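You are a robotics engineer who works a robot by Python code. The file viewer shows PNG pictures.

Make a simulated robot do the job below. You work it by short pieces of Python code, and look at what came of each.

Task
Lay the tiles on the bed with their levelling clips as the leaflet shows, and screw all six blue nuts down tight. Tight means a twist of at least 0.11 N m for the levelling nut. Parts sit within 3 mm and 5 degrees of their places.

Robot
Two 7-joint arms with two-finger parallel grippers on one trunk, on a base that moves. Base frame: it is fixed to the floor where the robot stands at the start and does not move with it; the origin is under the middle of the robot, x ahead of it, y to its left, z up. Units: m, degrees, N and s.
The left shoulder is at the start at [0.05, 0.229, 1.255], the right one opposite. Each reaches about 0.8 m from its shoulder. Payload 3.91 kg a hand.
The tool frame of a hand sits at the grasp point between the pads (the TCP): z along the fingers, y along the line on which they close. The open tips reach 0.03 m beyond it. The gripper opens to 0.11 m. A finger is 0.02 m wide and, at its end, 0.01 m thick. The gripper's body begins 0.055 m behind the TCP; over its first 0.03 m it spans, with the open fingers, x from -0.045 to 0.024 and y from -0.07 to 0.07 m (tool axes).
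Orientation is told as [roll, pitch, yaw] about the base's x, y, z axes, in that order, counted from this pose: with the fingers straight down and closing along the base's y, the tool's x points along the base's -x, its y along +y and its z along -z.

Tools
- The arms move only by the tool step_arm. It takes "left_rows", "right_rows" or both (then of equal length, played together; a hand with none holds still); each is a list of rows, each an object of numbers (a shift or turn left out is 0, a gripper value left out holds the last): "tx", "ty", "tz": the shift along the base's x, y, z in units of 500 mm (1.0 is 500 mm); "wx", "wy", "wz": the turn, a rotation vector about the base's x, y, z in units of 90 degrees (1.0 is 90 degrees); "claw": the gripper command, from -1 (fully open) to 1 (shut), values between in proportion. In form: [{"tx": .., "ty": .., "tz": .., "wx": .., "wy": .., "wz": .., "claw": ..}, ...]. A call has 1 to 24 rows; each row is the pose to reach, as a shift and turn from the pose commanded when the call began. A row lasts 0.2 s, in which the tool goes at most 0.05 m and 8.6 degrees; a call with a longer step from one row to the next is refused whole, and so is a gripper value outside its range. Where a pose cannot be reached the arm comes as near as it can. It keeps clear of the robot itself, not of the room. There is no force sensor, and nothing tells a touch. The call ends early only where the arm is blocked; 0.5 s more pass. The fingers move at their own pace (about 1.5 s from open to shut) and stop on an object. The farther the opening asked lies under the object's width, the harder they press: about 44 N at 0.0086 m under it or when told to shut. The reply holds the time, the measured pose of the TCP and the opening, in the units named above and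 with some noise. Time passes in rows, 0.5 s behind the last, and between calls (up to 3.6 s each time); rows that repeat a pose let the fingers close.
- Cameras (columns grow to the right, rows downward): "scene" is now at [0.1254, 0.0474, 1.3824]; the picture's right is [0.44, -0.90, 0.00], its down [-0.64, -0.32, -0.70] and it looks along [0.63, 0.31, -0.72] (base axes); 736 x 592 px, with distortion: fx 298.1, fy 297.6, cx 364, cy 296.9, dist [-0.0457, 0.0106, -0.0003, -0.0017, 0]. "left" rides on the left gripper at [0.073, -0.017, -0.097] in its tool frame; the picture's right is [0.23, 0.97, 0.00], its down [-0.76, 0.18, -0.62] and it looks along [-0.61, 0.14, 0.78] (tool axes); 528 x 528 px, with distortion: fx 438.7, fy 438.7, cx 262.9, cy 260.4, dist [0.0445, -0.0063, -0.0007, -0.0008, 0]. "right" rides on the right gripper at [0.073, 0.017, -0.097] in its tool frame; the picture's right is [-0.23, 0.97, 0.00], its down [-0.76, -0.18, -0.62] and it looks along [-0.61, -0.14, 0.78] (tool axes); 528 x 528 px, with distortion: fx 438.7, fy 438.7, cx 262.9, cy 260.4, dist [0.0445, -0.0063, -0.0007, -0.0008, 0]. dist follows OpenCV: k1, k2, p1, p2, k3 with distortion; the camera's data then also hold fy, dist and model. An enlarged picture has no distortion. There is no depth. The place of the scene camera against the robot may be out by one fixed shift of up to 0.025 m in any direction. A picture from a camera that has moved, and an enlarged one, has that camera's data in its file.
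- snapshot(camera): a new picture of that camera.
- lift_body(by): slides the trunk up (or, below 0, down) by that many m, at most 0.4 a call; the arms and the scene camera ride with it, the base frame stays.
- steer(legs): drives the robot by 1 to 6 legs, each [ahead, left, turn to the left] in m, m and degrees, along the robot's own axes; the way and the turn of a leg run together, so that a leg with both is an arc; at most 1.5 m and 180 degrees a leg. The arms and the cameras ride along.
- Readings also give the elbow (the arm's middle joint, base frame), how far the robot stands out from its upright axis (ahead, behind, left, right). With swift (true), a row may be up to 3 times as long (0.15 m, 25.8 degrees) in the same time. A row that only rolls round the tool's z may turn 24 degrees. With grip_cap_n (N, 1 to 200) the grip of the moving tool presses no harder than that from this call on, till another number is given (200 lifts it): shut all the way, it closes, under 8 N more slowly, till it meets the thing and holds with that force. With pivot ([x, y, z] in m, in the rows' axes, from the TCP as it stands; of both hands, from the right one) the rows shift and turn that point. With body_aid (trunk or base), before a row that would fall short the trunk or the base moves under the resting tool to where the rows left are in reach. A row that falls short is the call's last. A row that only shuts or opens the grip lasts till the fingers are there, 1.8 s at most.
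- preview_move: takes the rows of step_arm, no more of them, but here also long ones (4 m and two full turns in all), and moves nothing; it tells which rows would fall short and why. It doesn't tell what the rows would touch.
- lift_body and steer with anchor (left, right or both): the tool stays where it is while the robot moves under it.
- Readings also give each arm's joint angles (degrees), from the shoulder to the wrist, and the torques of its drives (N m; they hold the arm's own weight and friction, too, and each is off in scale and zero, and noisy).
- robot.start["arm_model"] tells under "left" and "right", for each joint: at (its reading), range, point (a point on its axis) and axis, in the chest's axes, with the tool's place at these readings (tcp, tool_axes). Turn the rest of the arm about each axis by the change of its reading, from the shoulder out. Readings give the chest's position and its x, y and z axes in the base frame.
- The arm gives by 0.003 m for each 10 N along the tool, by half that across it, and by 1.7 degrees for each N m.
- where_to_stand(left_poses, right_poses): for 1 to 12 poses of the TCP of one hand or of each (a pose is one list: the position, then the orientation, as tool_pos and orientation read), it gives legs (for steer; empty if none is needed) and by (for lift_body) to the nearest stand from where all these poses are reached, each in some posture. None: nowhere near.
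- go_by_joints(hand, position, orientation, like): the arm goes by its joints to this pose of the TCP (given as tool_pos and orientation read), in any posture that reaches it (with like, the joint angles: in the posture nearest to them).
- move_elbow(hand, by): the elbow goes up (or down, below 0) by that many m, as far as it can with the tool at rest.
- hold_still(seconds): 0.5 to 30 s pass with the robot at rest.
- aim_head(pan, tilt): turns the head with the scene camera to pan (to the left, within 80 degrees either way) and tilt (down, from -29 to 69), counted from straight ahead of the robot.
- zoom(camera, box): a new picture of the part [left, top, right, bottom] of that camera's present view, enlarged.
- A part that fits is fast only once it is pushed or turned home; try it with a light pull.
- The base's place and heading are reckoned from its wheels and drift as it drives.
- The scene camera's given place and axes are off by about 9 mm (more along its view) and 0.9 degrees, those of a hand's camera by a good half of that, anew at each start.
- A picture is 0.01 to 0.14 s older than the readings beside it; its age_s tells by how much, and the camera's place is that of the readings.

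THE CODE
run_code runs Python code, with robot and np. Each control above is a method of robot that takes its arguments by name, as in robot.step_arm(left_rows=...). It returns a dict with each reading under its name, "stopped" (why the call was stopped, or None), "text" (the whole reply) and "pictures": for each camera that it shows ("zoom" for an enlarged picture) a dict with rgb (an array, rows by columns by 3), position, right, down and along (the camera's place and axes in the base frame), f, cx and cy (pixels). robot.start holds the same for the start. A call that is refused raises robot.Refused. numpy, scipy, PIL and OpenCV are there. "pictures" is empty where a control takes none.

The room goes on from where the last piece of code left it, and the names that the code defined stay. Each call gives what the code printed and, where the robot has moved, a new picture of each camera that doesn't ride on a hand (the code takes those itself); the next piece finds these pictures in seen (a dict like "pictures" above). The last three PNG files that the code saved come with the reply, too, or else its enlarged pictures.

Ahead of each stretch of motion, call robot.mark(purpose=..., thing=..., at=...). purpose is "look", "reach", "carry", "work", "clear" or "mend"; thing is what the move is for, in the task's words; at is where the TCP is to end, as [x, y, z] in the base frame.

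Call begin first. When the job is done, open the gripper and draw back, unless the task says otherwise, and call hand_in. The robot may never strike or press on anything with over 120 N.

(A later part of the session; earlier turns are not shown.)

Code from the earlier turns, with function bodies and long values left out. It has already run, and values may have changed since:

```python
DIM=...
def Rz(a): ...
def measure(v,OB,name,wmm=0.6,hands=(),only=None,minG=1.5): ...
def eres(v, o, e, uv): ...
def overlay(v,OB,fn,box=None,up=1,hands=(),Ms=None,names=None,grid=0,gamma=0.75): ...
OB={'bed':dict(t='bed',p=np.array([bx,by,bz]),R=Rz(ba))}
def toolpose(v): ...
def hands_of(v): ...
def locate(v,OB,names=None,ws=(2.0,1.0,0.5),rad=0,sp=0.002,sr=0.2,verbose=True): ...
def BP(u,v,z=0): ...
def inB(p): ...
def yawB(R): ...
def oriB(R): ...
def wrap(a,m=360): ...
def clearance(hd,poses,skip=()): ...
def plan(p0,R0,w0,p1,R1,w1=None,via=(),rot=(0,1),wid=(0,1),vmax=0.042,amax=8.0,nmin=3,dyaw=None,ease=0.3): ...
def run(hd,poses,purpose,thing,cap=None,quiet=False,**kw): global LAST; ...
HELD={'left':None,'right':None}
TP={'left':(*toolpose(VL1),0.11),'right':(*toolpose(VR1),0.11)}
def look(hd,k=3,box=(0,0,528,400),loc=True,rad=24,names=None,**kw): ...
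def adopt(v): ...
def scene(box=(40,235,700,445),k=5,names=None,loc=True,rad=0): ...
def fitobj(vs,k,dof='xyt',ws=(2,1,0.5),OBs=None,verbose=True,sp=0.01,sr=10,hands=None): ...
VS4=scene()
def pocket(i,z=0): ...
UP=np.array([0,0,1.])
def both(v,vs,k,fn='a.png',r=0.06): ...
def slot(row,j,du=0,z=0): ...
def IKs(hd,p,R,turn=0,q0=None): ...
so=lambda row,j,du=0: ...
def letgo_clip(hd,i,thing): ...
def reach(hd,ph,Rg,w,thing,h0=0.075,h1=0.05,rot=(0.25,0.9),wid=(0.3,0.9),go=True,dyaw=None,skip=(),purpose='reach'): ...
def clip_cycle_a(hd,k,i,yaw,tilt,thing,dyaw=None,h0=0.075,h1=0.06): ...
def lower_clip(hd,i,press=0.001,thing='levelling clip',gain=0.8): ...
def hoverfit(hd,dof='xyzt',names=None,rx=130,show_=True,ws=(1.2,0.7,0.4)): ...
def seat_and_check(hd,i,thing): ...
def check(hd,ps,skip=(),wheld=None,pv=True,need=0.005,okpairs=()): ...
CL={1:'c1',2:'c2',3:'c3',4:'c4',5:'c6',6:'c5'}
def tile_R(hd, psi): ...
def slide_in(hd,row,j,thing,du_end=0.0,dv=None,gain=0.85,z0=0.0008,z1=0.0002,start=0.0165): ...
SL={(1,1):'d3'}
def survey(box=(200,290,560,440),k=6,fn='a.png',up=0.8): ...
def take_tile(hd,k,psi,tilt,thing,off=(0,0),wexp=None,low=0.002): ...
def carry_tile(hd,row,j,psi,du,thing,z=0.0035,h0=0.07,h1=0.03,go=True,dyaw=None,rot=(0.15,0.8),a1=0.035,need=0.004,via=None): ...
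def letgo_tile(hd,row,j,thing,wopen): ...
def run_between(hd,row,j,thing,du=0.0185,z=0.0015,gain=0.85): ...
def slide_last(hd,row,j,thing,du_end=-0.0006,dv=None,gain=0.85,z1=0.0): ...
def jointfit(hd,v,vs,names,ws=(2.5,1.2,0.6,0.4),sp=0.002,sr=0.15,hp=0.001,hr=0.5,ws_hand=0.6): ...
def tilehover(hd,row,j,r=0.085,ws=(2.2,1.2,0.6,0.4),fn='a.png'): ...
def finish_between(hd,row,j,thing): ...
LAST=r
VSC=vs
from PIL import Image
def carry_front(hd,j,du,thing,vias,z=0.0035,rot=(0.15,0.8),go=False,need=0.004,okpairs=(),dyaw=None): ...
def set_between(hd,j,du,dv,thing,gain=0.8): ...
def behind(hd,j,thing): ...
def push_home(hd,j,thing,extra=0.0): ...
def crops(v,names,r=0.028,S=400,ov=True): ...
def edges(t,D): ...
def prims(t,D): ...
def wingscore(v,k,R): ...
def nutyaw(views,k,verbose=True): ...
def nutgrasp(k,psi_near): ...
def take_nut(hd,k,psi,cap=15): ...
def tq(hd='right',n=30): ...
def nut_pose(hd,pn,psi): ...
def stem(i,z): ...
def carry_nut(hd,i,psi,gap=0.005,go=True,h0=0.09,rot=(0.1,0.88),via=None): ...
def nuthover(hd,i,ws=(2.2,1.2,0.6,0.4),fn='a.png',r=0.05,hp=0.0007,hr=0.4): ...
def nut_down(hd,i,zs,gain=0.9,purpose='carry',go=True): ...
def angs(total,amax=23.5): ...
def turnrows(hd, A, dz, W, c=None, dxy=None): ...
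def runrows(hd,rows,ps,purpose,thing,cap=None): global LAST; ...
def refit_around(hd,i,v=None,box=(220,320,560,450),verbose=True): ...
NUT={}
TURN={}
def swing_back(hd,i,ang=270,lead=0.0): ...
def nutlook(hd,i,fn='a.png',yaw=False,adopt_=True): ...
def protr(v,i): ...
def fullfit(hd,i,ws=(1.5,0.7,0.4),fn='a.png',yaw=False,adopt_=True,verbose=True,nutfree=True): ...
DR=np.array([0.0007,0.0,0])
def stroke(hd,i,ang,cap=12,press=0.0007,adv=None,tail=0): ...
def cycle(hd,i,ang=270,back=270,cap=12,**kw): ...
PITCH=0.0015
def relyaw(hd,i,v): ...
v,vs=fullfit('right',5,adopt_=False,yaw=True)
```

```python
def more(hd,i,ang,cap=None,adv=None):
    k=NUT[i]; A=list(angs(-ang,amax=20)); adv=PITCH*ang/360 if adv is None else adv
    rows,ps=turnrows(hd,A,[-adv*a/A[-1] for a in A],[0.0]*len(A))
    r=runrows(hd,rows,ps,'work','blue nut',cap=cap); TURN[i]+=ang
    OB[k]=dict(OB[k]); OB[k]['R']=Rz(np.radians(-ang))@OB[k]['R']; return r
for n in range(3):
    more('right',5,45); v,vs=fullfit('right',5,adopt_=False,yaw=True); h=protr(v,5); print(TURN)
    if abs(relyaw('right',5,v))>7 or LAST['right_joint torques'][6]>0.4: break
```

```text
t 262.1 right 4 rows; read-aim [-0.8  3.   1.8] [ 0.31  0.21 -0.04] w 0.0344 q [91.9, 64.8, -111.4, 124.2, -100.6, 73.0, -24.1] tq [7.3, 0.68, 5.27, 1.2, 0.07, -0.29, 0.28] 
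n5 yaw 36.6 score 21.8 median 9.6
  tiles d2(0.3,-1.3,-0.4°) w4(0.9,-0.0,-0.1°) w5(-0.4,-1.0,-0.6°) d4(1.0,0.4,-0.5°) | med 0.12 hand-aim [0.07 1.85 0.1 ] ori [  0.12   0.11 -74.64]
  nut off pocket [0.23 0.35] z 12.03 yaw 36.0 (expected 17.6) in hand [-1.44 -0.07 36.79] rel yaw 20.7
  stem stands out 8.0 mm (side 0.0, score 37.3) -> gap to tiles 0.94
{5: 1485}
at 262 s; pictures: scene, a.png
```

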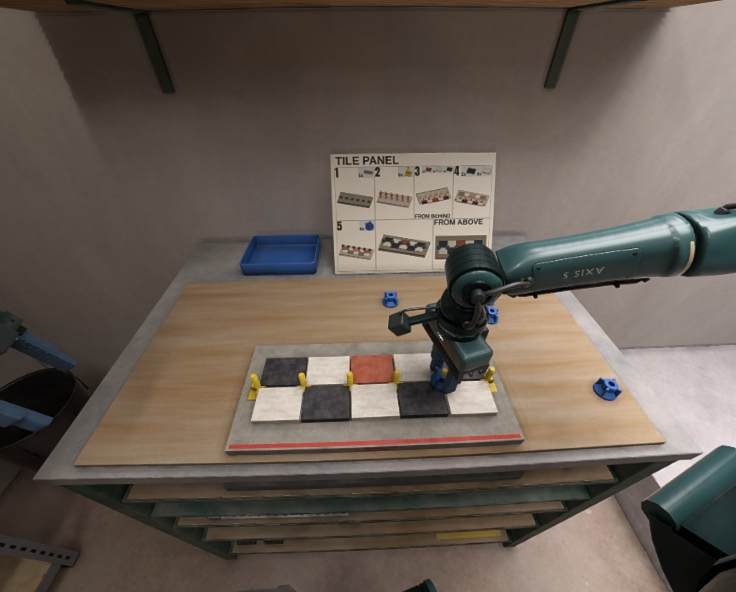

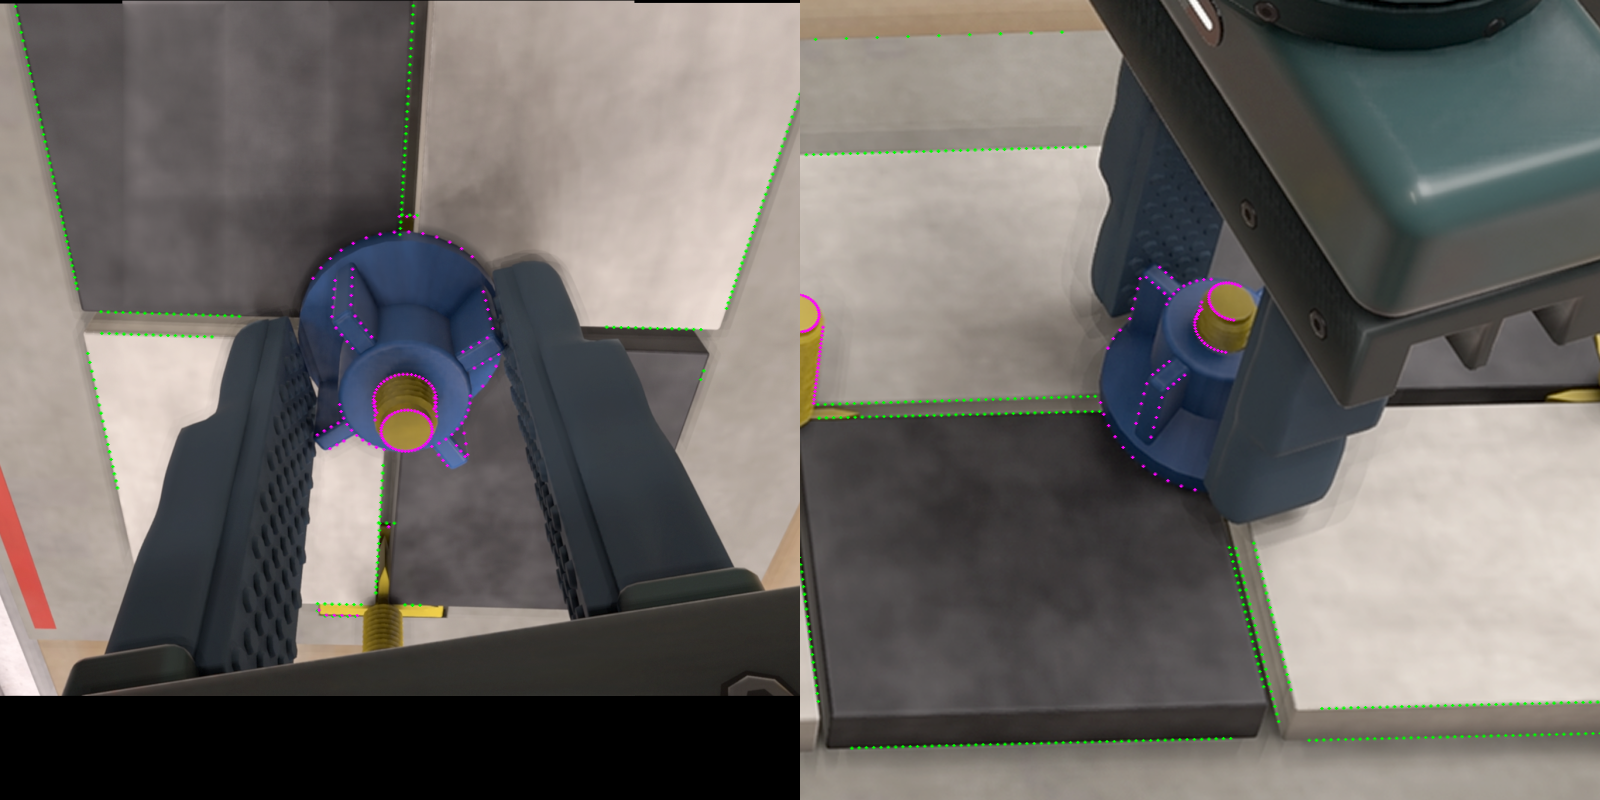

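```python
ry=relyaw('right',5,v); print(ry)
TP['right']=(TP['right'][0]+v.dev*[1,1,0]*0.7,TP['right'][1],0.0)
swing_back('right',5,ry+0.5); v,vs=fullfit('right',5,fn='b.png'); protr(v,5)
def load(hd,i,ang,cap=None,close=False):
    A=([0] if close else [])+[-ang]
    rows,ps=turnrows(hd,A,[0]*len(A),[0.0]*len(A)); r=runrows(hd,rows,ps,'work','blue nut',cap=cap); return r
load('right',5,1.0,cap=15,close=True); v,vs=fullfit('right',5,adopt_=False)
```

```text
20.680081862859083
t 263.3 right 3 rows; read-aim [0.6 1.9 0.4] [ 0.21  0.31 -0.22] w 0.0453 q [91.9, 64.9, -111.3, 124.0, -100.4, 73.1, -45.7] tq [8.0, 0.84, 5.29, 1.82, 0.22, -0.02, 0.16] 
  tiles d2(-0.0,-1.4,-0.8°) w4(0.7,-0.0,-0.5°) w5(-0.3,-1.0,-0.5°) d4(1.2,0.2,-0.6°) | med 0.14 hand-aim [ 0.62  0.23 -0.92] ori [ -0.09   0.16 -53.49]
  nut off pocket [0.3  0.26] z 11.87 yaw 36.2 (expected 36.0) in hand [-0.02 -0.57 36.75] rel yaw -0.4
  stem stands out 8.1 mm (side 0.0, score 38.5) -> gap to tiles 0.84
t 264.8 right 2 rows; read-aim [-0.1  1.2  1.3] [0.19 0.15 0.35] w 0.0353 q [91.8, 64.9, -111.2, 123.9, -100.2, 73.2, -45.4] tq [8.42, 1.03, 5.99, 0.34, -0.08, -0.18, 0.43] 
  tiles d2(0.1,-1.5,-0.8°) w4(0.8,-0.0,-0.4°) w5(-0.2,-1.0,-0.6°) d4(1.4,0.3,-0.6°) | med 0.14 hand-aim [-0.03 -0.41  0.08] ori [ -0.22   0.18 -53.94]
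  nut off pocket [0.46 0.2 ] z 11.85 yaw 36.1 (expected 36.2) in hand [ 0.13 -0.13 36.84] rel yaw 0.0
at 265 s; pictures: scene, b.png, a.png
```

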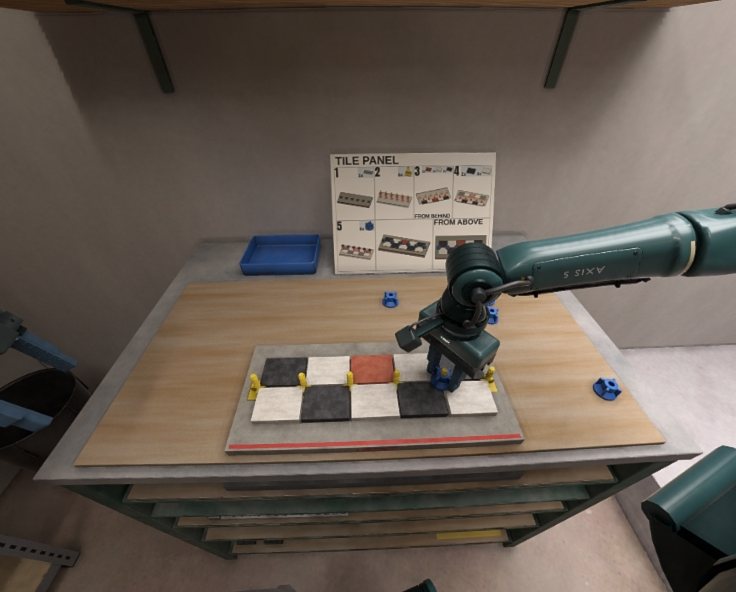

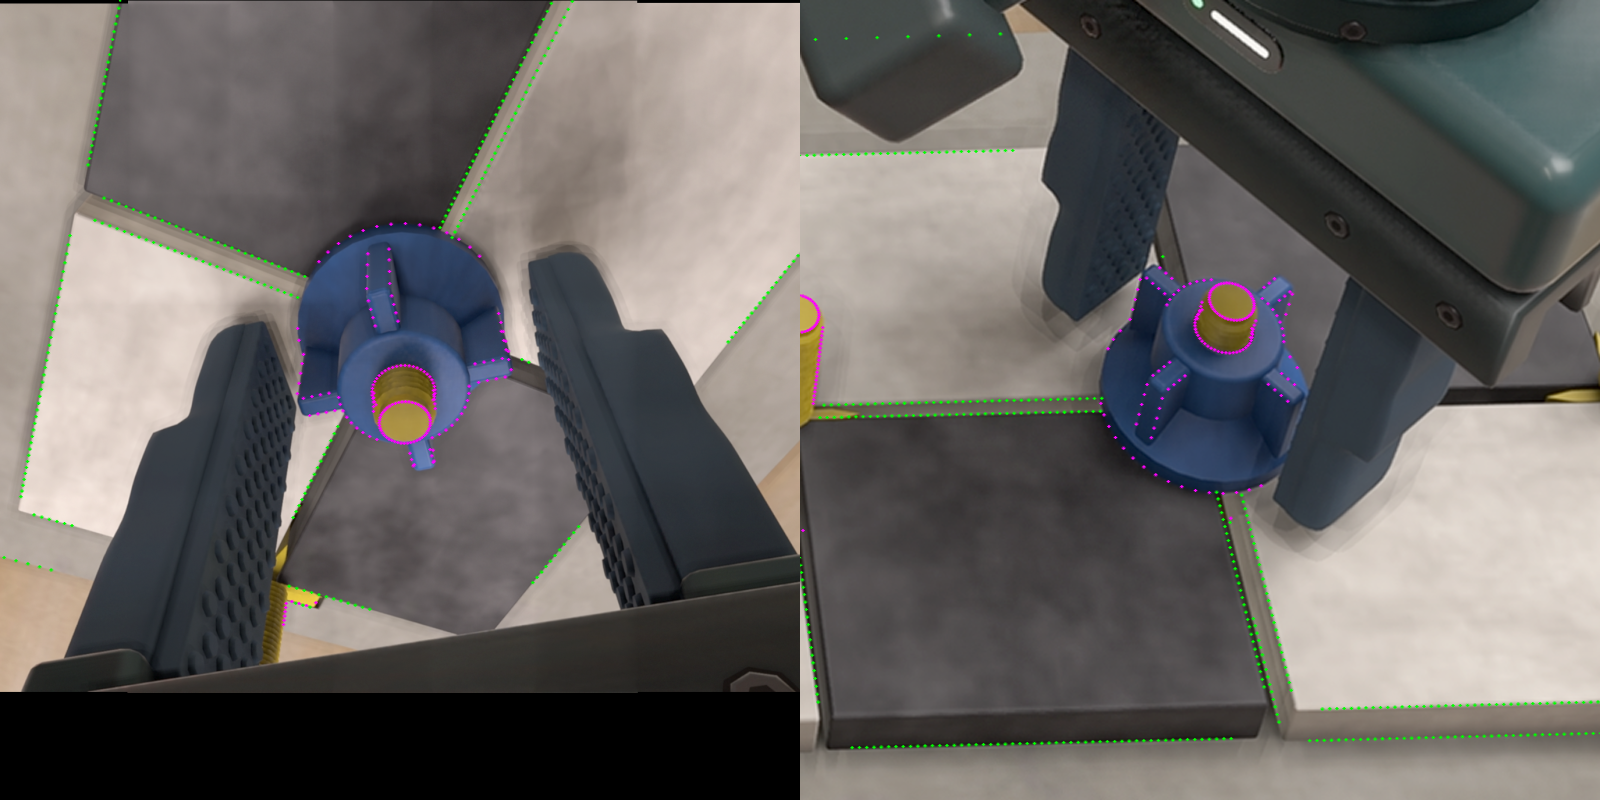

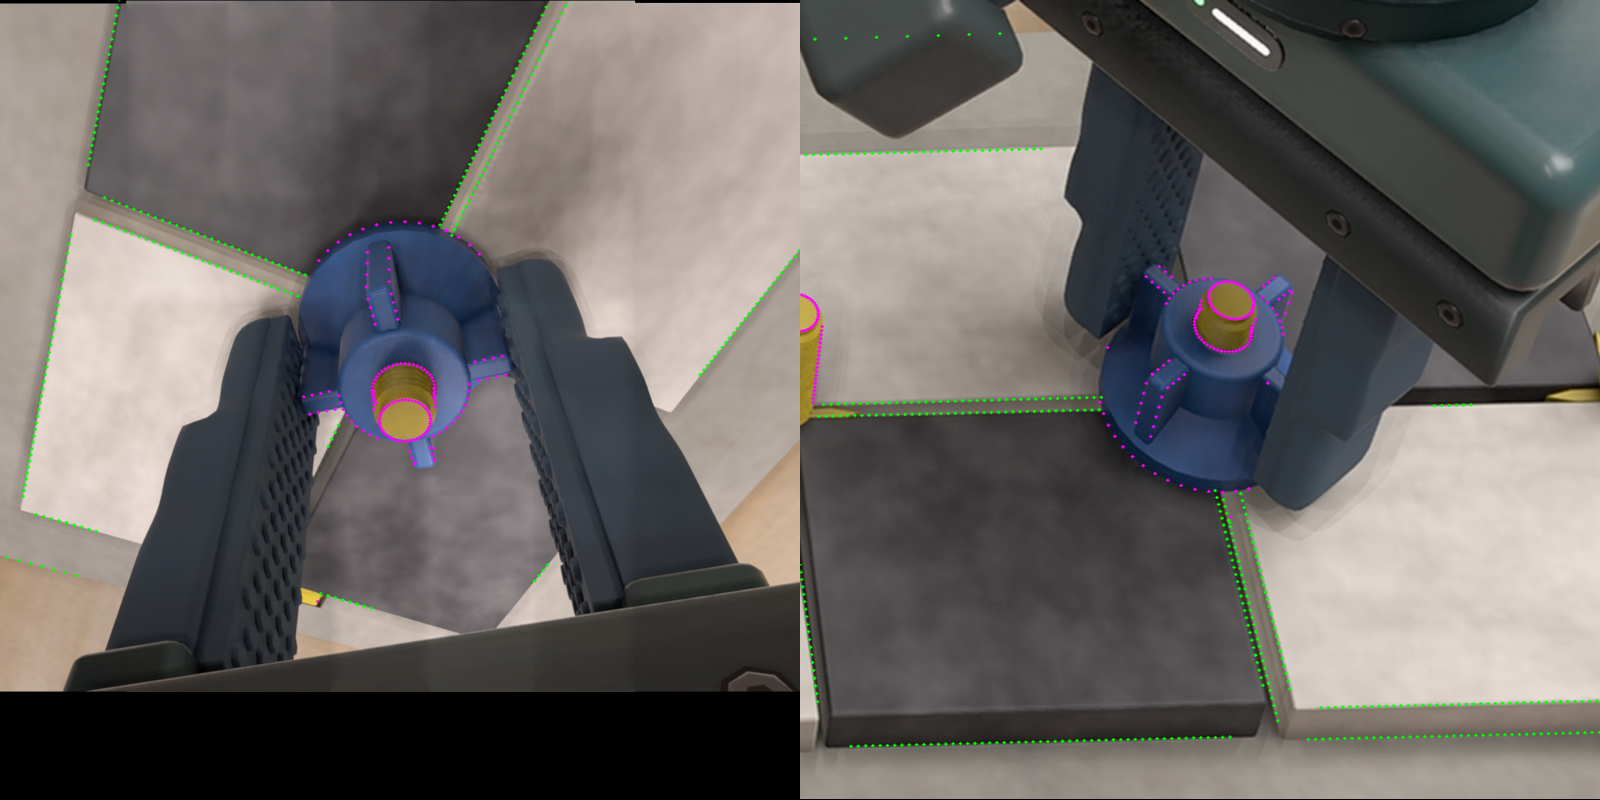

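```python
vs=scene(box=(370,275,640,410),k=6,names=['bed','n1','n6','w3','d4','w5'])
ims=crops(vs,['n1','n2','n3','n4','n6','n6'],S=400); Image.fromarray(np.vstack([np.hstack(ims[:3]),np.hstack(ims[3:])])).save('a.png')
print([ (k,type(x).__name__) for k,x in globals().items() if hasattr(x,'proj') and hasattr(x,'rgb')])
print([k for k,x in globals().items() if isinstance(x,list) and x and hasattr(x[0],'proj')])
```

```text
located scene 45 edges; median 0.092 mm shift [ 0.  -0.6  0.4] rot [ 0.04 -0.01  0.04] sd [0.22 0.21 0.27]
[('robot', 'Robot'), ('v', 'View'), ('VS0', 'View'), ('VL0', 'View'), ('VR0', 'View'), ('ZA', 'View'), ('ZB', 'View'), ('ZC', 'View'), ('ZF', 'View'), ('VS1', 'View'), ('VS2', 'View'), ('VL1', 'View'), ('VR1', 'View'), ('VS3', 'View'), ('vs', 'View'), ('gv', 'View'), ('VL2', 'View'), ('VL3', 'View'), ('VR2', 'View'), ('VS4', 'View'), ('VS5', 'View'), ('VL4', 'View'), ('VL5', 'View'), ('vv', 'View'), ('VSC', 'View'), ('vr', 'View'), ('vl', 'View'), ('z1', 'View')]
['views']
at 265 s; pictures: a.png
```

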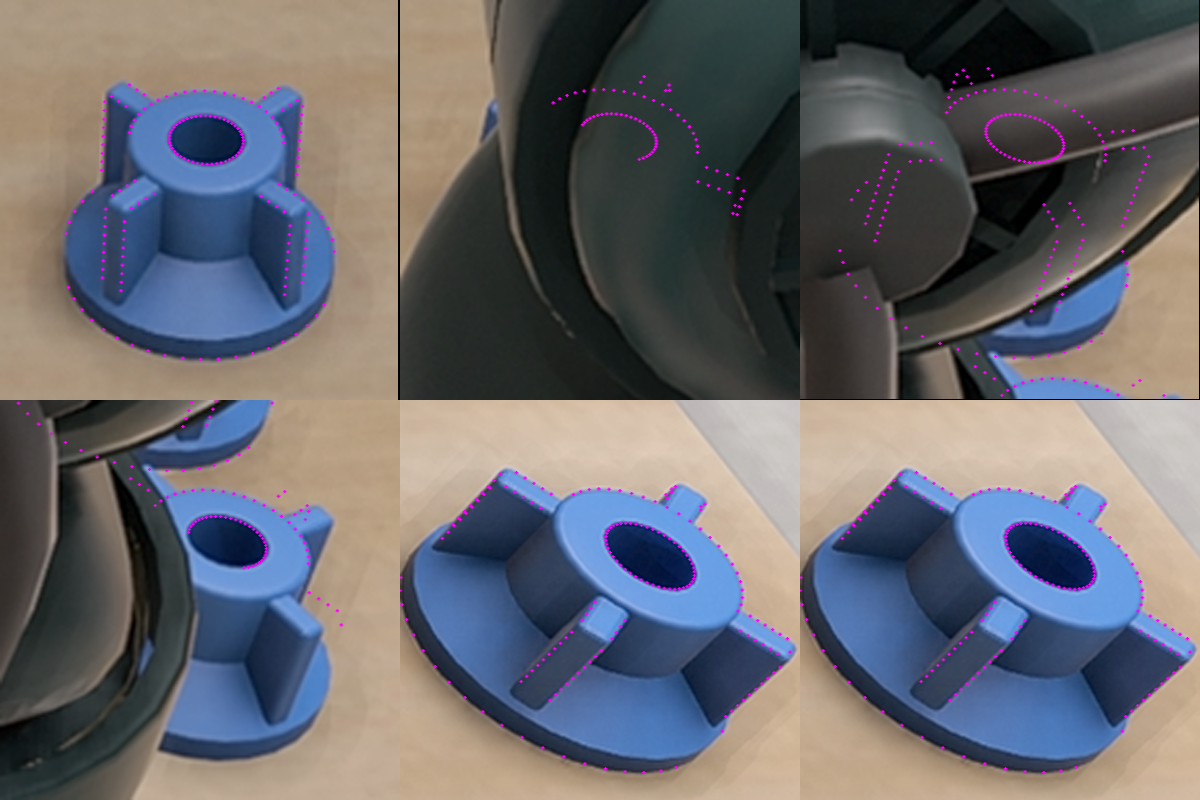

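```python
for nm in ['VSC','VS5','VS4','VS3']:
    u=globals()[nm]; print(nm,u.rgb.shape,[np.round(u.proj(OB[n]['p'])) for n in['n2','n3','n4']])
u=VSC
sav={n:OB[n] for n in OB}
for n in ['n2','n3','n4']:
    nutyaw([u],n); fitobj([u],n,ws=(0.8,0.5),sp=0.002,sr=5)
ims=crops(u,['n2','n3','n4'],S=500); Image.fromarray(np.hstack(ims)).save('a.png')
```

```text
VSC (808, 1977, 3) [array([1423., -160.]), array([1628., -123.]), array([1646.,  -16.])]
VS5 (729, 1189, 3) [array([1887.,  161.]), array([2077.,  196.]), array([2095.,  287.])]
VS4 (1129, 3462, 3) [array([2215.,  202.]), array([2406.,  236.]), array([2424.,  327.])]
VS3 (1123, 3144, 3) [array([1958.,  183.]), array([2129.,  219.]), array([2141.,  311.])]
n2 yaw 69.0 score 0.4 median 0.4
n2 at [ 256.4  -207.5   -17.63] ori [ 0.  0. 69.] moved [0. 0. 0.] [0. 0. 0.] edges [0] pts 1 med 1000.000 sd [2. 2. 5.]
n3 yaw 31.7 score 7.4 median 4.3
n3 at [ 231.2  -281.6   -17.63] ori [ 0.   0.  31.7] moved [0. 0. 0.] [0. 0. 0.] edges [0] pts 1 med 1000.000 sd [2. 2. 5.]
n4 yaw 12.4 score 6.5 median 4.8
n4 at [ 173.02 -268.23  -17.63] ori [ 0.   0.  12.4] moved [0.02 0.07 0.  ] [ 0.  0. -0.] edges [1] pts 14 med 0.015 sd [0.24 0.35 5.  ]
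at 265 s; pictures: a.png
```

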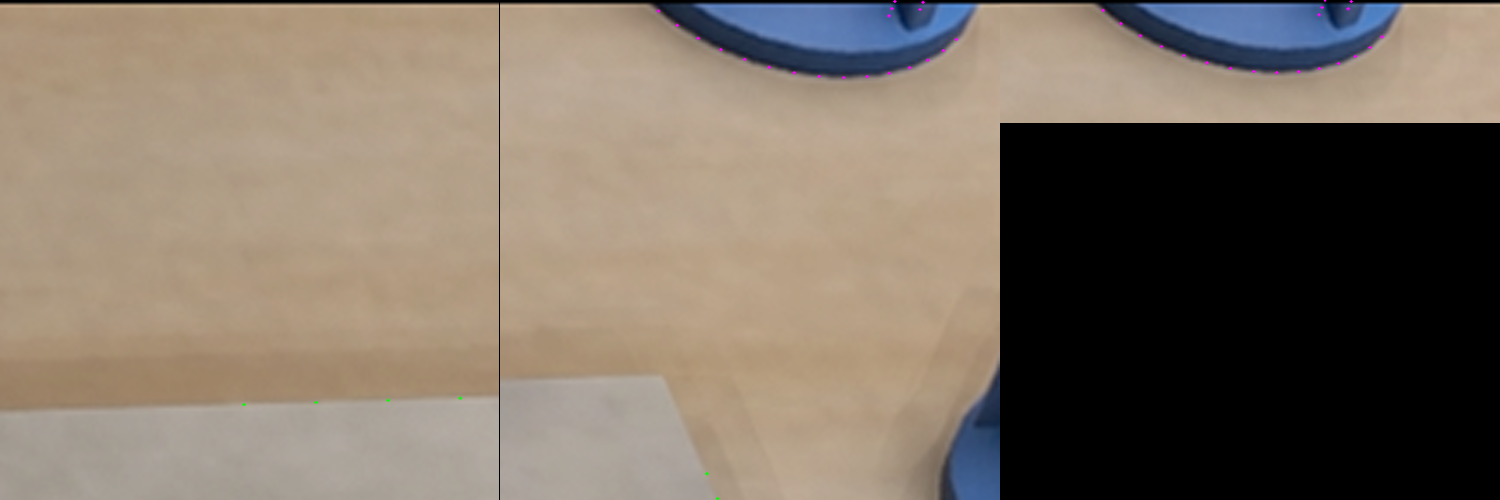

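```python
u=VS4
for n in ['n2','n3','n4']:
    OB[n]=sav[n]; nutyaw([u],n); fitobj([u],n,ws=(0.8,0.5),sp=0.002,sr=5)
ims=crops(u,['n2','n3','n4'],S=500); Image.fromarray(np.hstack(ims)).save('a.png')
```

```text
n2 yaw 27.0 score 16.8 median 10.4
n2 at [ 256.85 -207.42  -17.63] ori [ 0.    0.   29.47] moved [0.45 0.08 0.  ] [0.   0.   2.47] edges [11] pts 76 med 0.413 sd [0.18 0.13 0.66]
n3 yaw 77.7 score 17.2 median 10.0
n3 at [ 231.78 -282.53  -17.63] ori [  0.     0.   -15.12] moved [ 0.58 -0.93  0.  ] [ 0.    0.   -2.82] edges [10] pts 61 med 0.256 sd [0.2  0.13 0.63]
n4 yaw 12.4 score 17.9 median 11.3
n4 at [ 173.02 -268.4   -17.63] ori [ 0.    0.   13.19] moved [ 0.02 -0.1   0.  ] [0.   0.   0.79] edges [12] pts 77 med 0.403 sd [0.18 0.11 0.55]
at 265 s; pictures: a.png
```

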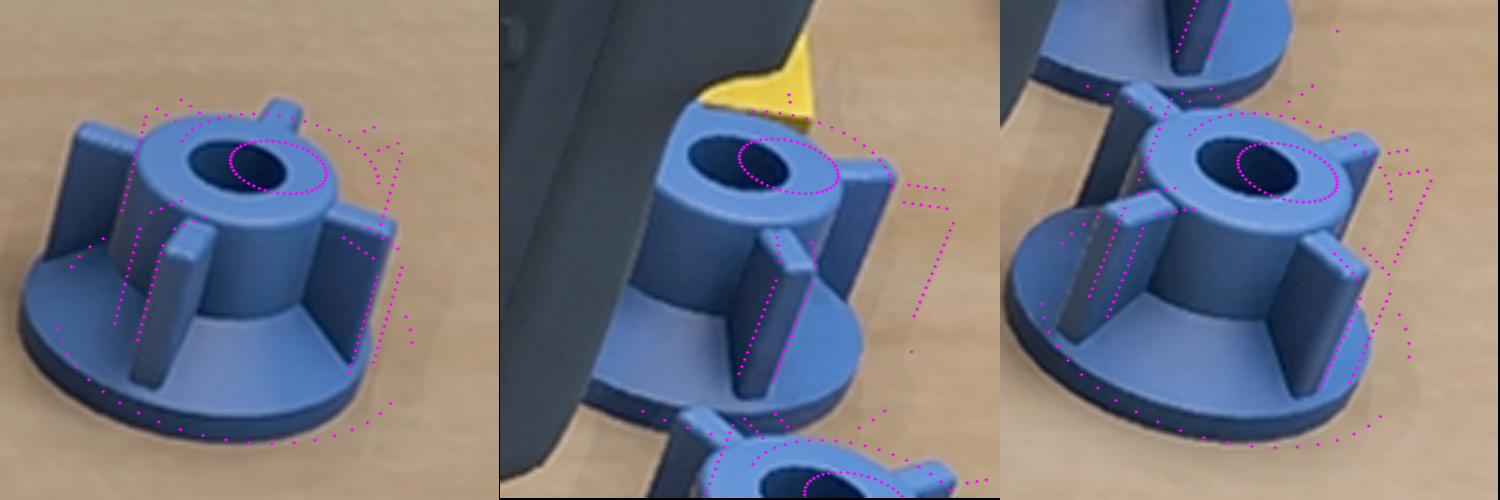

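```python
import copy
u=copy.copy(VS4)
B=OB['bed']['R']
for n,(u_,v_,y_) in dict(n2=(256.4,-207.5,56),n3=(231.2,-281.6,2.7),n4=(173,-268.3,12)).items():
    OB[n]=dict(t='nut',p=BP(u_/1000,v_/1000,-DIM['BH']),R=B@Rz(np.radians(y_)))
O2={n:OB[n] for n in['n1','n2','n4','n6']}
locate(u,O2,['n2','n4'],rad=14,sp=0.004,sr=0.1)
for n in ['n2','n3','n4']:
    p=OB[n]['p'].copy(); nutyaw([u],n); fitobj([u],n,ws=(0.8,0.5),sp=0.001,sr=5); OB[n]['p']=p
ims=crops(u,['n2','n3','n4'],S=500); Image.fromarray(np.hstack(ims)).save('a.png')
```

```text
located scene 21 edges; median 0.077 mm shift [ 0.9 -4.  -0.7] rot [ 0.1  -0.06 -0.11] sd [0.79 1.1  1.03]
n2 yaw 55.0 score 28.5 median 12.1
n2 at [ 256.33 -207.45  -17.63] ori [ 0.    0.   56.02] moved [-0.07  0.05  0.  ] [0.   0.   1.02] edges [14] pts 135 med 0.051 sd [0.13 0.09 0.48]
n3 yaw 1.7 score 28.8 median 10.5
n3 at [ 231.48 -281.49  -17.63] ori [0.   0.   3.07] moved [0.28 0.11 0.  ] [0.   0.   1.37] edges [11] pts 106 med 0.035 sd [0.14 0.09 0.53]
n4 yaw 23.0 score 27.8 median 10.8
n4 at [ 173.05 -268.47  -17.63] ori [ 0.    0.   21.43] moved [ 0.05 -0.17  0.  ] [ 0.    0.   -1.57] edges [17] pts 153 med 0.040 sd [0.11 0.07 0.34]
at 265 s; pictures: a.png
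```

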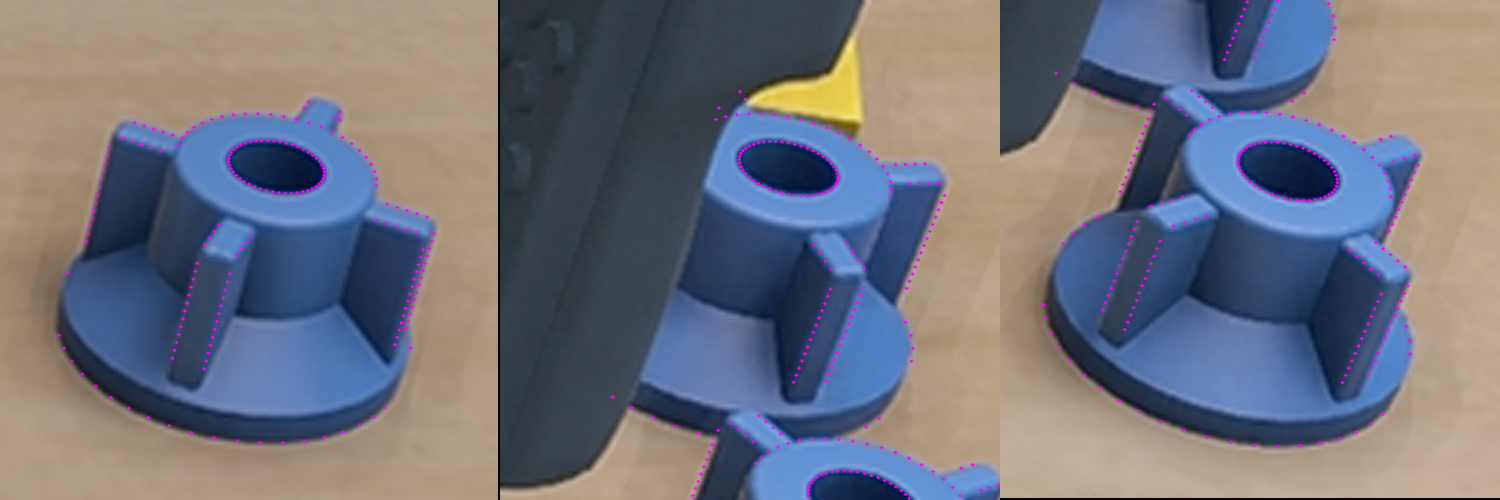

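```python
DR=np.array([0.0009,0.0001,0]); TIGHT={5:0.43}
def next_nut(hd,k,psi_near,go=True,rot=(0.2,0.92),w=0.05,via=None):
    pg,Rg,psi=nutgrasp(k,psi_near); print('psi',round(psi,1),clearance(hd,[(pg,Rg,w)])); HELD[hd]=None
    p0,R0,_=TP[hd]; ph=pg+0.035*UP; u_=(ph-p0)*[1,1,0]; u_/=np.linalg.norm(u_)
    ps=plan(p0,R0,w,ph,Rg,w,via=[p0+0.045*UP,p0+0.065*UP,p0+0.065*UP+0.04*u_]+(via or [])+[ph+0.05*UP-0.05*u_,ph+0.025*UP],rot=rot)
    sv=TP[hd]; TP[hd]=(p0,R0,w)
    try: check(hd,ps,need=0.004)
    finally: TP[hd]=sv
    print({k_:round(float(x[0])*1000,1) for k_,x in CLR.items() if x[0]<0.02})
    if go:
        run(hd,[(p0,R0,w)],'clear','blue nut',quiet=True); run(hd,ps,'reach','blue nut')
    return ps
def survey2(fn='b.png',up=0.8):
    vs=scene(box=(220,320,560,450),k=6,names=['bed']+[n for n in OB if OB[n].get('ontable',True) and n!='bed']+[SL[1,1],SL[-1,1]][:0])
    for (row,j),n in SL.items():
        fitobj([vs],n,ws=(1,0.5),sp=0.001,sr=1,verbose=False); print('%s%s(%.1f,%.1f,%.1f°)'%(n,(row,j),*((inB(OB[n]['p'])-inB(slot(row,j)))[:2]*1000),wrap(yawB(OB[n]['R']),180)),end=' ')
    print()
    for i,n in CL.items():
        if i in NUT:
            k=NUT[i]; fitobj([vs],k,dof='xyzt',ws=(0.8,0.4),sp=0.001,sr=2,verbose=False); OB[n]=dict(OB[n]); OB[n]['p']=np.r_[OB[k]['p'][:2],OB[n]['p'][2]]
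            print('P%d nut'%i,np.round((inB(OB[k]['p'])-inB(pocket(i,0)))*1000,2),round(yawB(OB[k]['R'])%90,1),end=' ')
        else:
            fitobj([vs],n,dof='xy',ws=(0.8,0.4),sp=0.001,sr=1,verbose=False); print('P%d'%i,np.round((inB(OB[n]['p'])-inB(pocket(i)))[:2]*1000,2),end=' ')
    print(); overlay(vs,OB,fn,up=up,hands=hands_of(vs),gamma=0.85); return vs
HELD['right']=None
for ps_ in(21,-69):
    pg,Rg,psi=nutgrasp('n4',ps_); print(psi,clearance('right',[(pg,Rg,0.05)]))
ps=next_nut('right','n4',21,go=False)
for p,R,w in ps: print(np.round(inB(p)*1000,1),np.round(oriB(R),1),round(w,3))
```

```text
21.425597166161744 hand-n4 7.1@0 hand-board 7.5@0 hand-n3 20.8@0 hand-bed 51.9@0 hand-n2 71.0@0
-68.57440283383826 hand-n4 7.1@0 hand-board 7.5@0 hand-n3 9.1@0 hand-n2 46.6@0 hand-bed 58.5@0
psi 21.4 hand-n4 7.1@0 hand-board 7.5@0 hand-n3 20.8@0 hand-bed 51.9@0 hand-n2 71.0@0
right 14 rows; clear: hand-n5 6.6@2 hand-w4 12.0@0 hand-w5 12.0@0 hand-d4 14.3@0 hand-d2 15.6@0 | every row is in reach
{('hand', 'd2'): 15.6, ('hand', 'd4'): 14.3, ('hand', 'w4'): 12.0, ('hand', 'w5'): 12.0, ('hand', 'c6'): 18.0, ('hand', 'n5'): 6.6}
[   1.  -116.9   63. ] [ -0.1   0.2 -54.5] 0.05
[   7.1 -122.3   90.9] [ -0.1   0.2 -53.4] 0.05
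[  18.  -131.9   99.8] [ -0.1   0.1 -46.2] 0.05
[  30.6 -143.   103.5] [ -0.1   0.1 -39. ] 0.05
[  44.8 -155.5  104.9] [ -0.    0.1 -31.8] 0.05
[  60.2 -169.1  104.6] [ -0.    0.1 -24.6] 0.05
[  76.7 -183.6  103.1] [ -0.    0.1 -17.3] 0.05
[  94.  -198.7  100.3] [ -0.    0.1 -10.1] 0.05
[ 111.7 -214.4   96.4] [-0.   0.1 -2.9] 0.05
[ 129.7 -230.2   91. ] [0.  0.  4.3] 0.05
[ 147.4 -245.7   83.7] [ 0.   0.  11.5] 0.05
[ 162.5 -259.1   74. ] [ 0.   0.  18.1] 0.05
[ 171.2 -266.7   63.1] [ 0.   0.  21.4] 0.05
[ 173.  -268.3   54.9] [ 0.   0.  21.4] 0.05
at 265 s; pictures: scene
```

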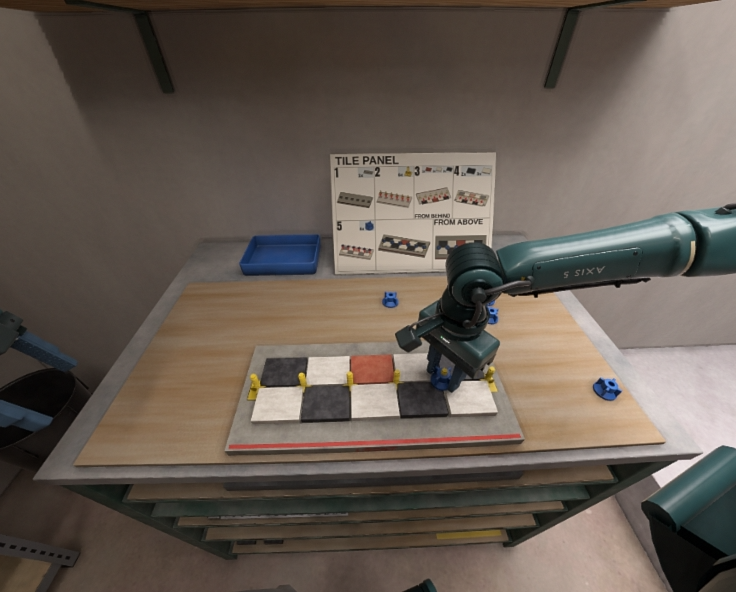

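```python
ps=next_nut('right','n4',21)
def nutcheck(hd,k,fn='a.png'):
    v=look(hd,names=[n for n in OB]); adopt(v); overlay(v,OB,fn,up=0.5,hands=hands_of(v)); 
    M=measure(v,OB,k,0.5,hands_of(v)); e=np.concatenate([eres(v,OB[k],edges('nut',DIM)[i],uv) for n,i,uv in M]); print('nut edges',len(M),'med %.3f'%(1000*np.median(np.abs(e))),'wings %.1f'%wingscore(v,k,OB[k]['R'])); return v
v=nutcheck('right','n4'); vs=survey2()
```

```text
psi 21.4 hand-n4 7.1@0 hand-board 7.5@0 hand-n3 20.8@0 hand-bed 51.9@0 hand-n2 71.0@0
right 14 rows; clear: hand-n5 6.6@2 hand-w4 12.0@0 hand-w5 12.0@0 hand-d4 14.3@0 hand-d2 15.6@0 | every row is in reach
{('hand', 'd2'): 15.6, ('hand', 'd4'): 14.3, ('hand', 'w4'): 12.0, ('hand', 'w5'): 12.0, ('hand', 'c6'): 18.0, ('hand', 'n5'): 6.6}
t 268.6 right 14 rows; at [ 173.6 -268.5   55.2] read-aim [ 0.6 -0.2  0.4] [ 0.28  0.11 -0.27] w 0.0503 q [92.6, 68.5, -109.6, 82.2, -86.3, 73.0, -167.9] tq [9.35, 0.65, 6.02, 0.16, 0.3, -0.09, 0.14] chest z 1.2391 
located right 36 edges; median 0.103 mm shift [ 0.8 -1.7 -0.6] rot [ 0.21 -0.02 -0.16] sd [0.19 0.2  0.22]
true [ 173.4 -270.    54.4] [ 0.15 -0.15 21.27] true-aim [ 0.41 -1.72 -0.5 ] [ 0.2  -0.08 -0.16] true-read [-0.5 -1.8 -0.4] [-0.07 -0.24  0.12]
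nut edges 18 med 0.095 wings 28.2
located scene 11 edges; median 0.053 mm shift [0.  0.1 0.3] rot [-0.01 -0.01  0.01] sd [0.36 0.8  0.27]
d3(1, 1)(0.9,0.2,-0.1°) d2(1, 5)(0.4,-1.4,-0.9°) r(1, 3)(0.8,0.5,0.3°) w2(1, 2)(0.3,0.1,-0.3°) w4(1, 4)(1.0,0.1,-0.0°) w3(-1, 3)(0.6,-0.3,0.5°) w5(-1, 5)(-0.2,-0.9,-0.5°) d4(-1, 4)(1.2,0.5,-0.4°) w1(-1, 1)(-0.2,-0.5,0.3°) d1(-1, 2)(0.2,0.3,0.1°) 
P1 [0.28 0.17] P2 [ 0.29 -0.11] P3 [-0.06  0.14] P4 [0.78 0.26] P5 nut [ 0.32  0.29 12.11] 36.3 P6 [-0.49 -0.79]
at 269 s; pictures: scene, a.png, b.png
```

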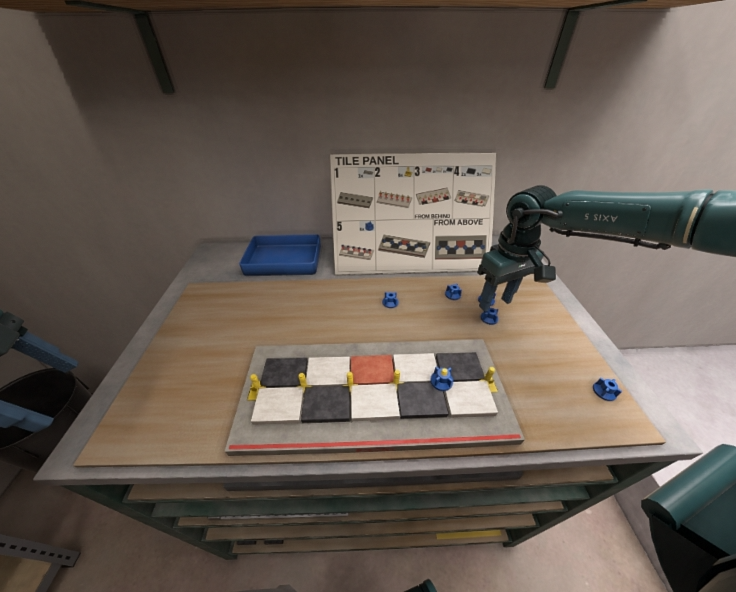

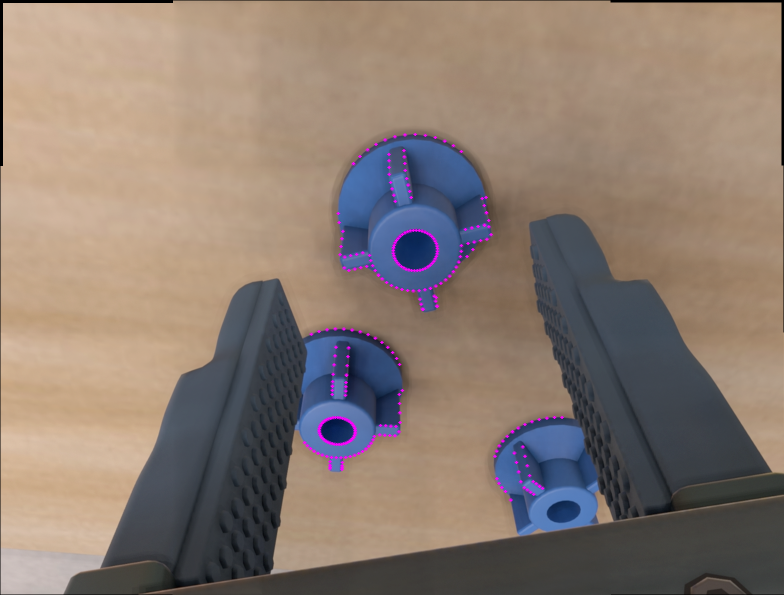

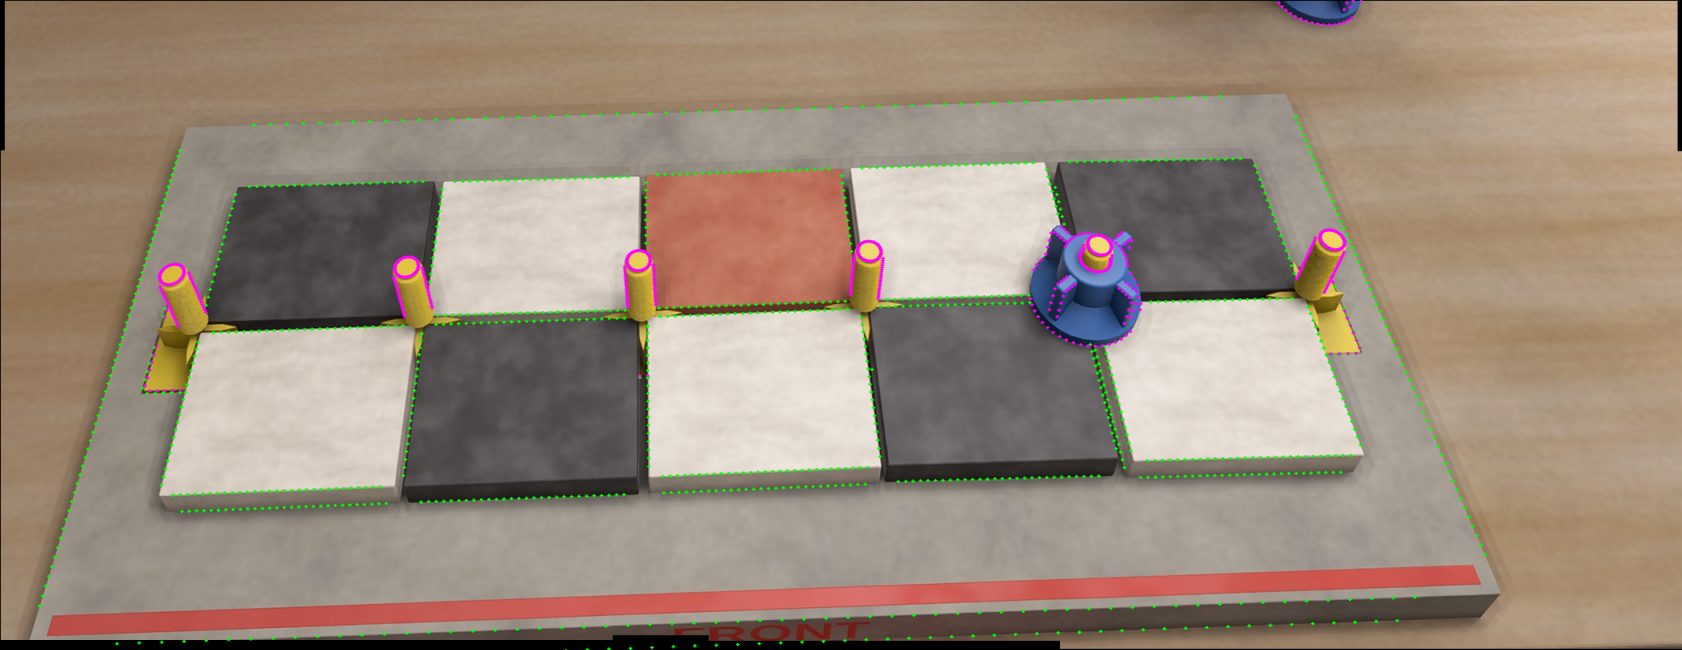

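```python
v=take_nut('right','n4',21,cap=12)
assert abs(LAST['right_width']-0.0354)<0.001
ps=carry_nut('right',4,45,go=True,h0=0.085)
v,vs=nuthover('right',4)
```

```text
grasp clear hand-n4 7.1@0 hand-board 7.5@0 hand-n3 20.8@0 hand-bed 51.9@0 hand-n2 71.0@0
t 271.0 right 5 rows; at [ 173.8 -266.3   22. ] read-aim [0.8 2.  2.2] [-0.04  0.09  0.03] w 0.0354 q [88.3, 66.6, -110.2, 80.2, -86.8, 68.5, -167.9] tq [9.97, 1.08, 5.61, 0.27, 0.23, -0.01, 0.19] chest z 1.2391 
n4 at [ 172.81 -268.47  -18.53] ori [ 0.    0.   21.11] moved [-0.19 -0.17 -0.89] [ 0.    0.   -0.32] edges [14] pts 168 med 0.105 sd [0.11 0.07 0.21 0.1 ]
n4 at [ 172.82 -268.39  -18.65] ori [ 0.25  0.1  21.16] moved [ 0.01  0.08 -0.12] [0.2  0.18 0.05] edges [14] pts 167 med 0.101 sd [0.12 0.1  0.3  0.3  0.31 0.11]
held [ 0.2  -0.02 38.52] w 0.0354
right 11 rows; clear: n4-board 3.7@0 n4-c4 7.0@32 hand-board 12.3@0 hand-c4 20.1@32 hand-n3 21.8@0 | every row is in reach
{('hand', 'board'): 12.3, ('n4', 'board'): 3.7, ('n4', 'c4'): 7.0}
t 273.6 right 11 rows; at [ -1.5 -35.2  90.5] read-aim [-2.3  3.4  2.8] [ 0.08  0.03 -0.14] w 0.0355 q [97.1, 49.7, -108.1, 120.1, -92.4, 76.8, -134.6] tq [9.66, -0.05, 5.7, 0.58, 0.18, -0.13, 0.14] chest z 1.2364 
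located scene 54 edges; median 0.065 mm shift [-0.   0.1  0.2] rot [-0.02 -0.02  0.02] sd [0.3  0.29 0.23]
true [ -0.7 -37.6  89.5] [-0.12  0.04 45.  ] true-aim [-1.49  1.05  1.76] [-0.04  0.12 -0.  ] true-read [ 0.2 -1.  -0.3] [-0.07 -0.12  0.1 ]
n4 at [ -0.75 -37.8   50.95] [ 0.05 -0.06 44.77] held [ 0.14 -0.02 38.54] edges 35 9 med 0.054 0.073
off stem [-1.53  1.06 50.95]
at 274 s; pictures: scene, a.png
```

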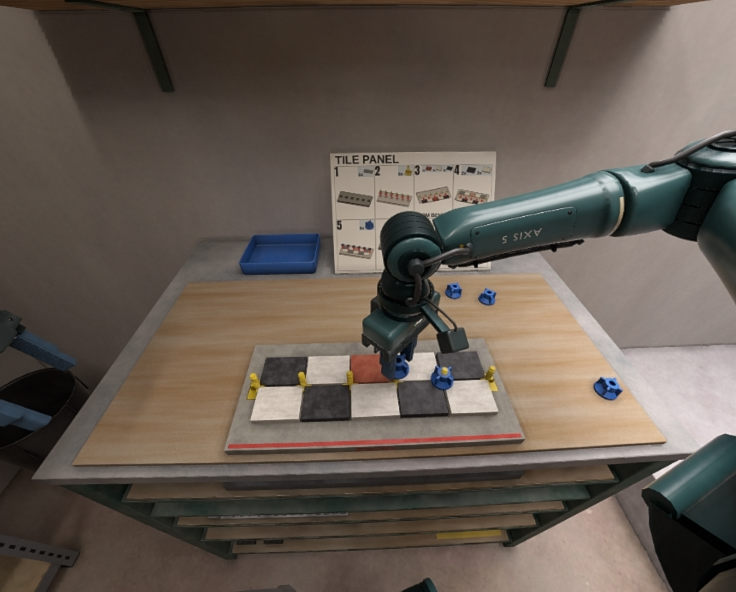

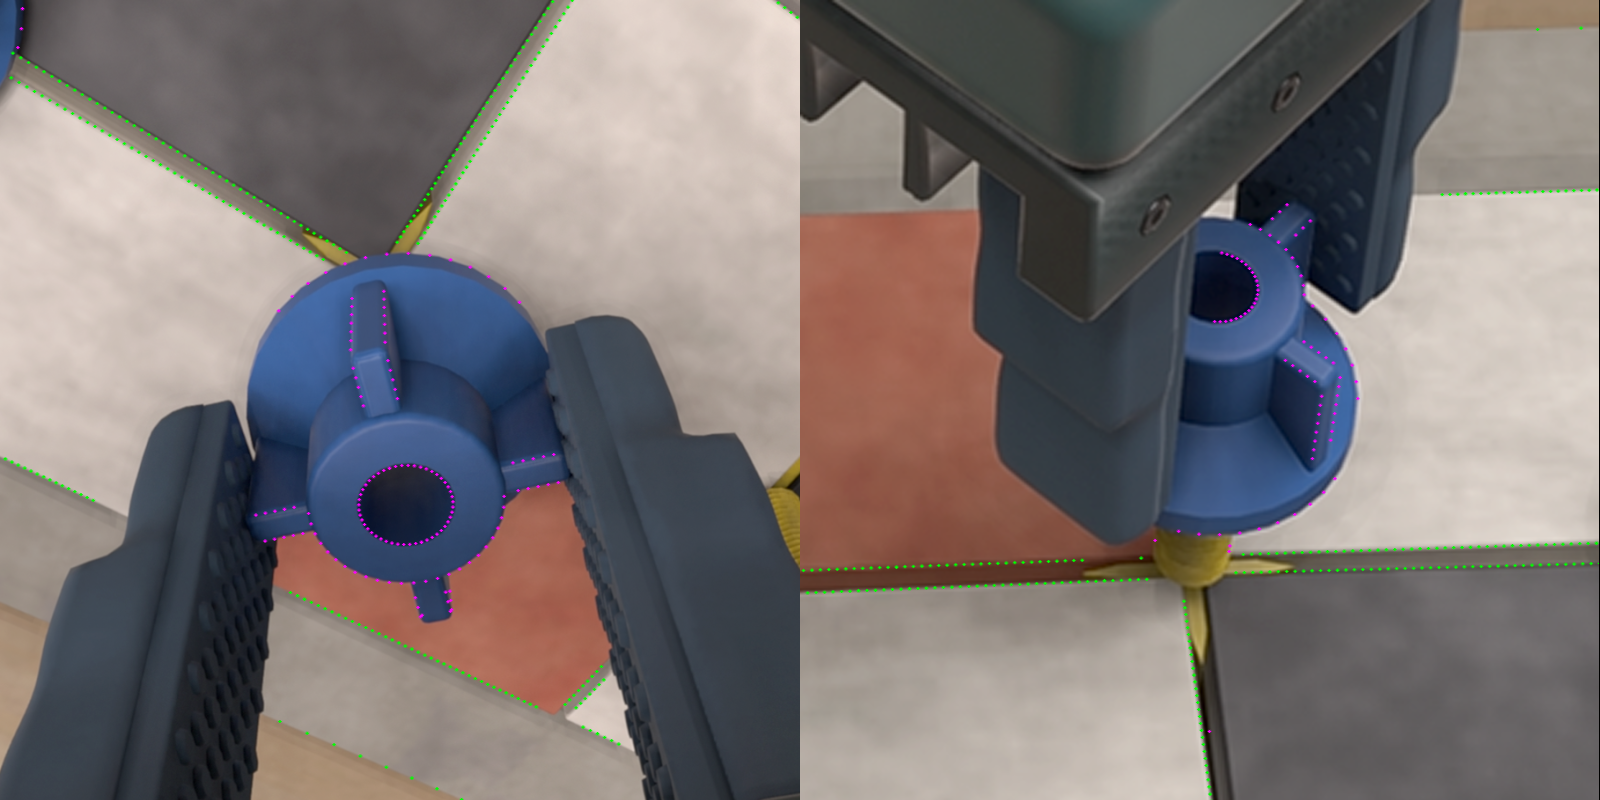

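```python
nut_down('right',4,[0.0485,0.046,0.0435,0.041,0.039])
v,vs=nuthover('right',4,ws=(3,1.5,0.6,0.4),hp=0.001)
```

```text
t 275.1 right 5 rows; at [  1.4 -37.4  77.8] read-aim [0.7 1.2 0.3] [ 0.19 -0.02 -0.14] w 0.0355 q [95.6, 49.5, -108.8, 119.2, -94.0, 75.6, -135.0] tq [9.83, -0.08, 5.38, 0.64, 0.12, -0.11, 0.19] chest z 1.2364 
located scene 54 edges; median 0.060 mm shift [-0.   0.1  0.3] rot [-0.01 -0.01  0.01] sd [0.31 0.29 0.23]
true [  1.7 -38.3  77.4] [-0.08  0.01 45.  ] true-aim [ 1.07  0.23 -0.11] [ 0.05  0.   -0.  ] true-read [-0.9 -1.5 -0.6] [-0.09  0.05  0.17]
n4 at [  1.72 -38.47  38.79] [ 0.06 -0.11 44.78] held [ 0.11 -0.03 38.64] edges 33 10 med 0.053 0.080
off stem [ 0.94  0.4  38.79]
at 275 s; pictures: scene, a.png
```

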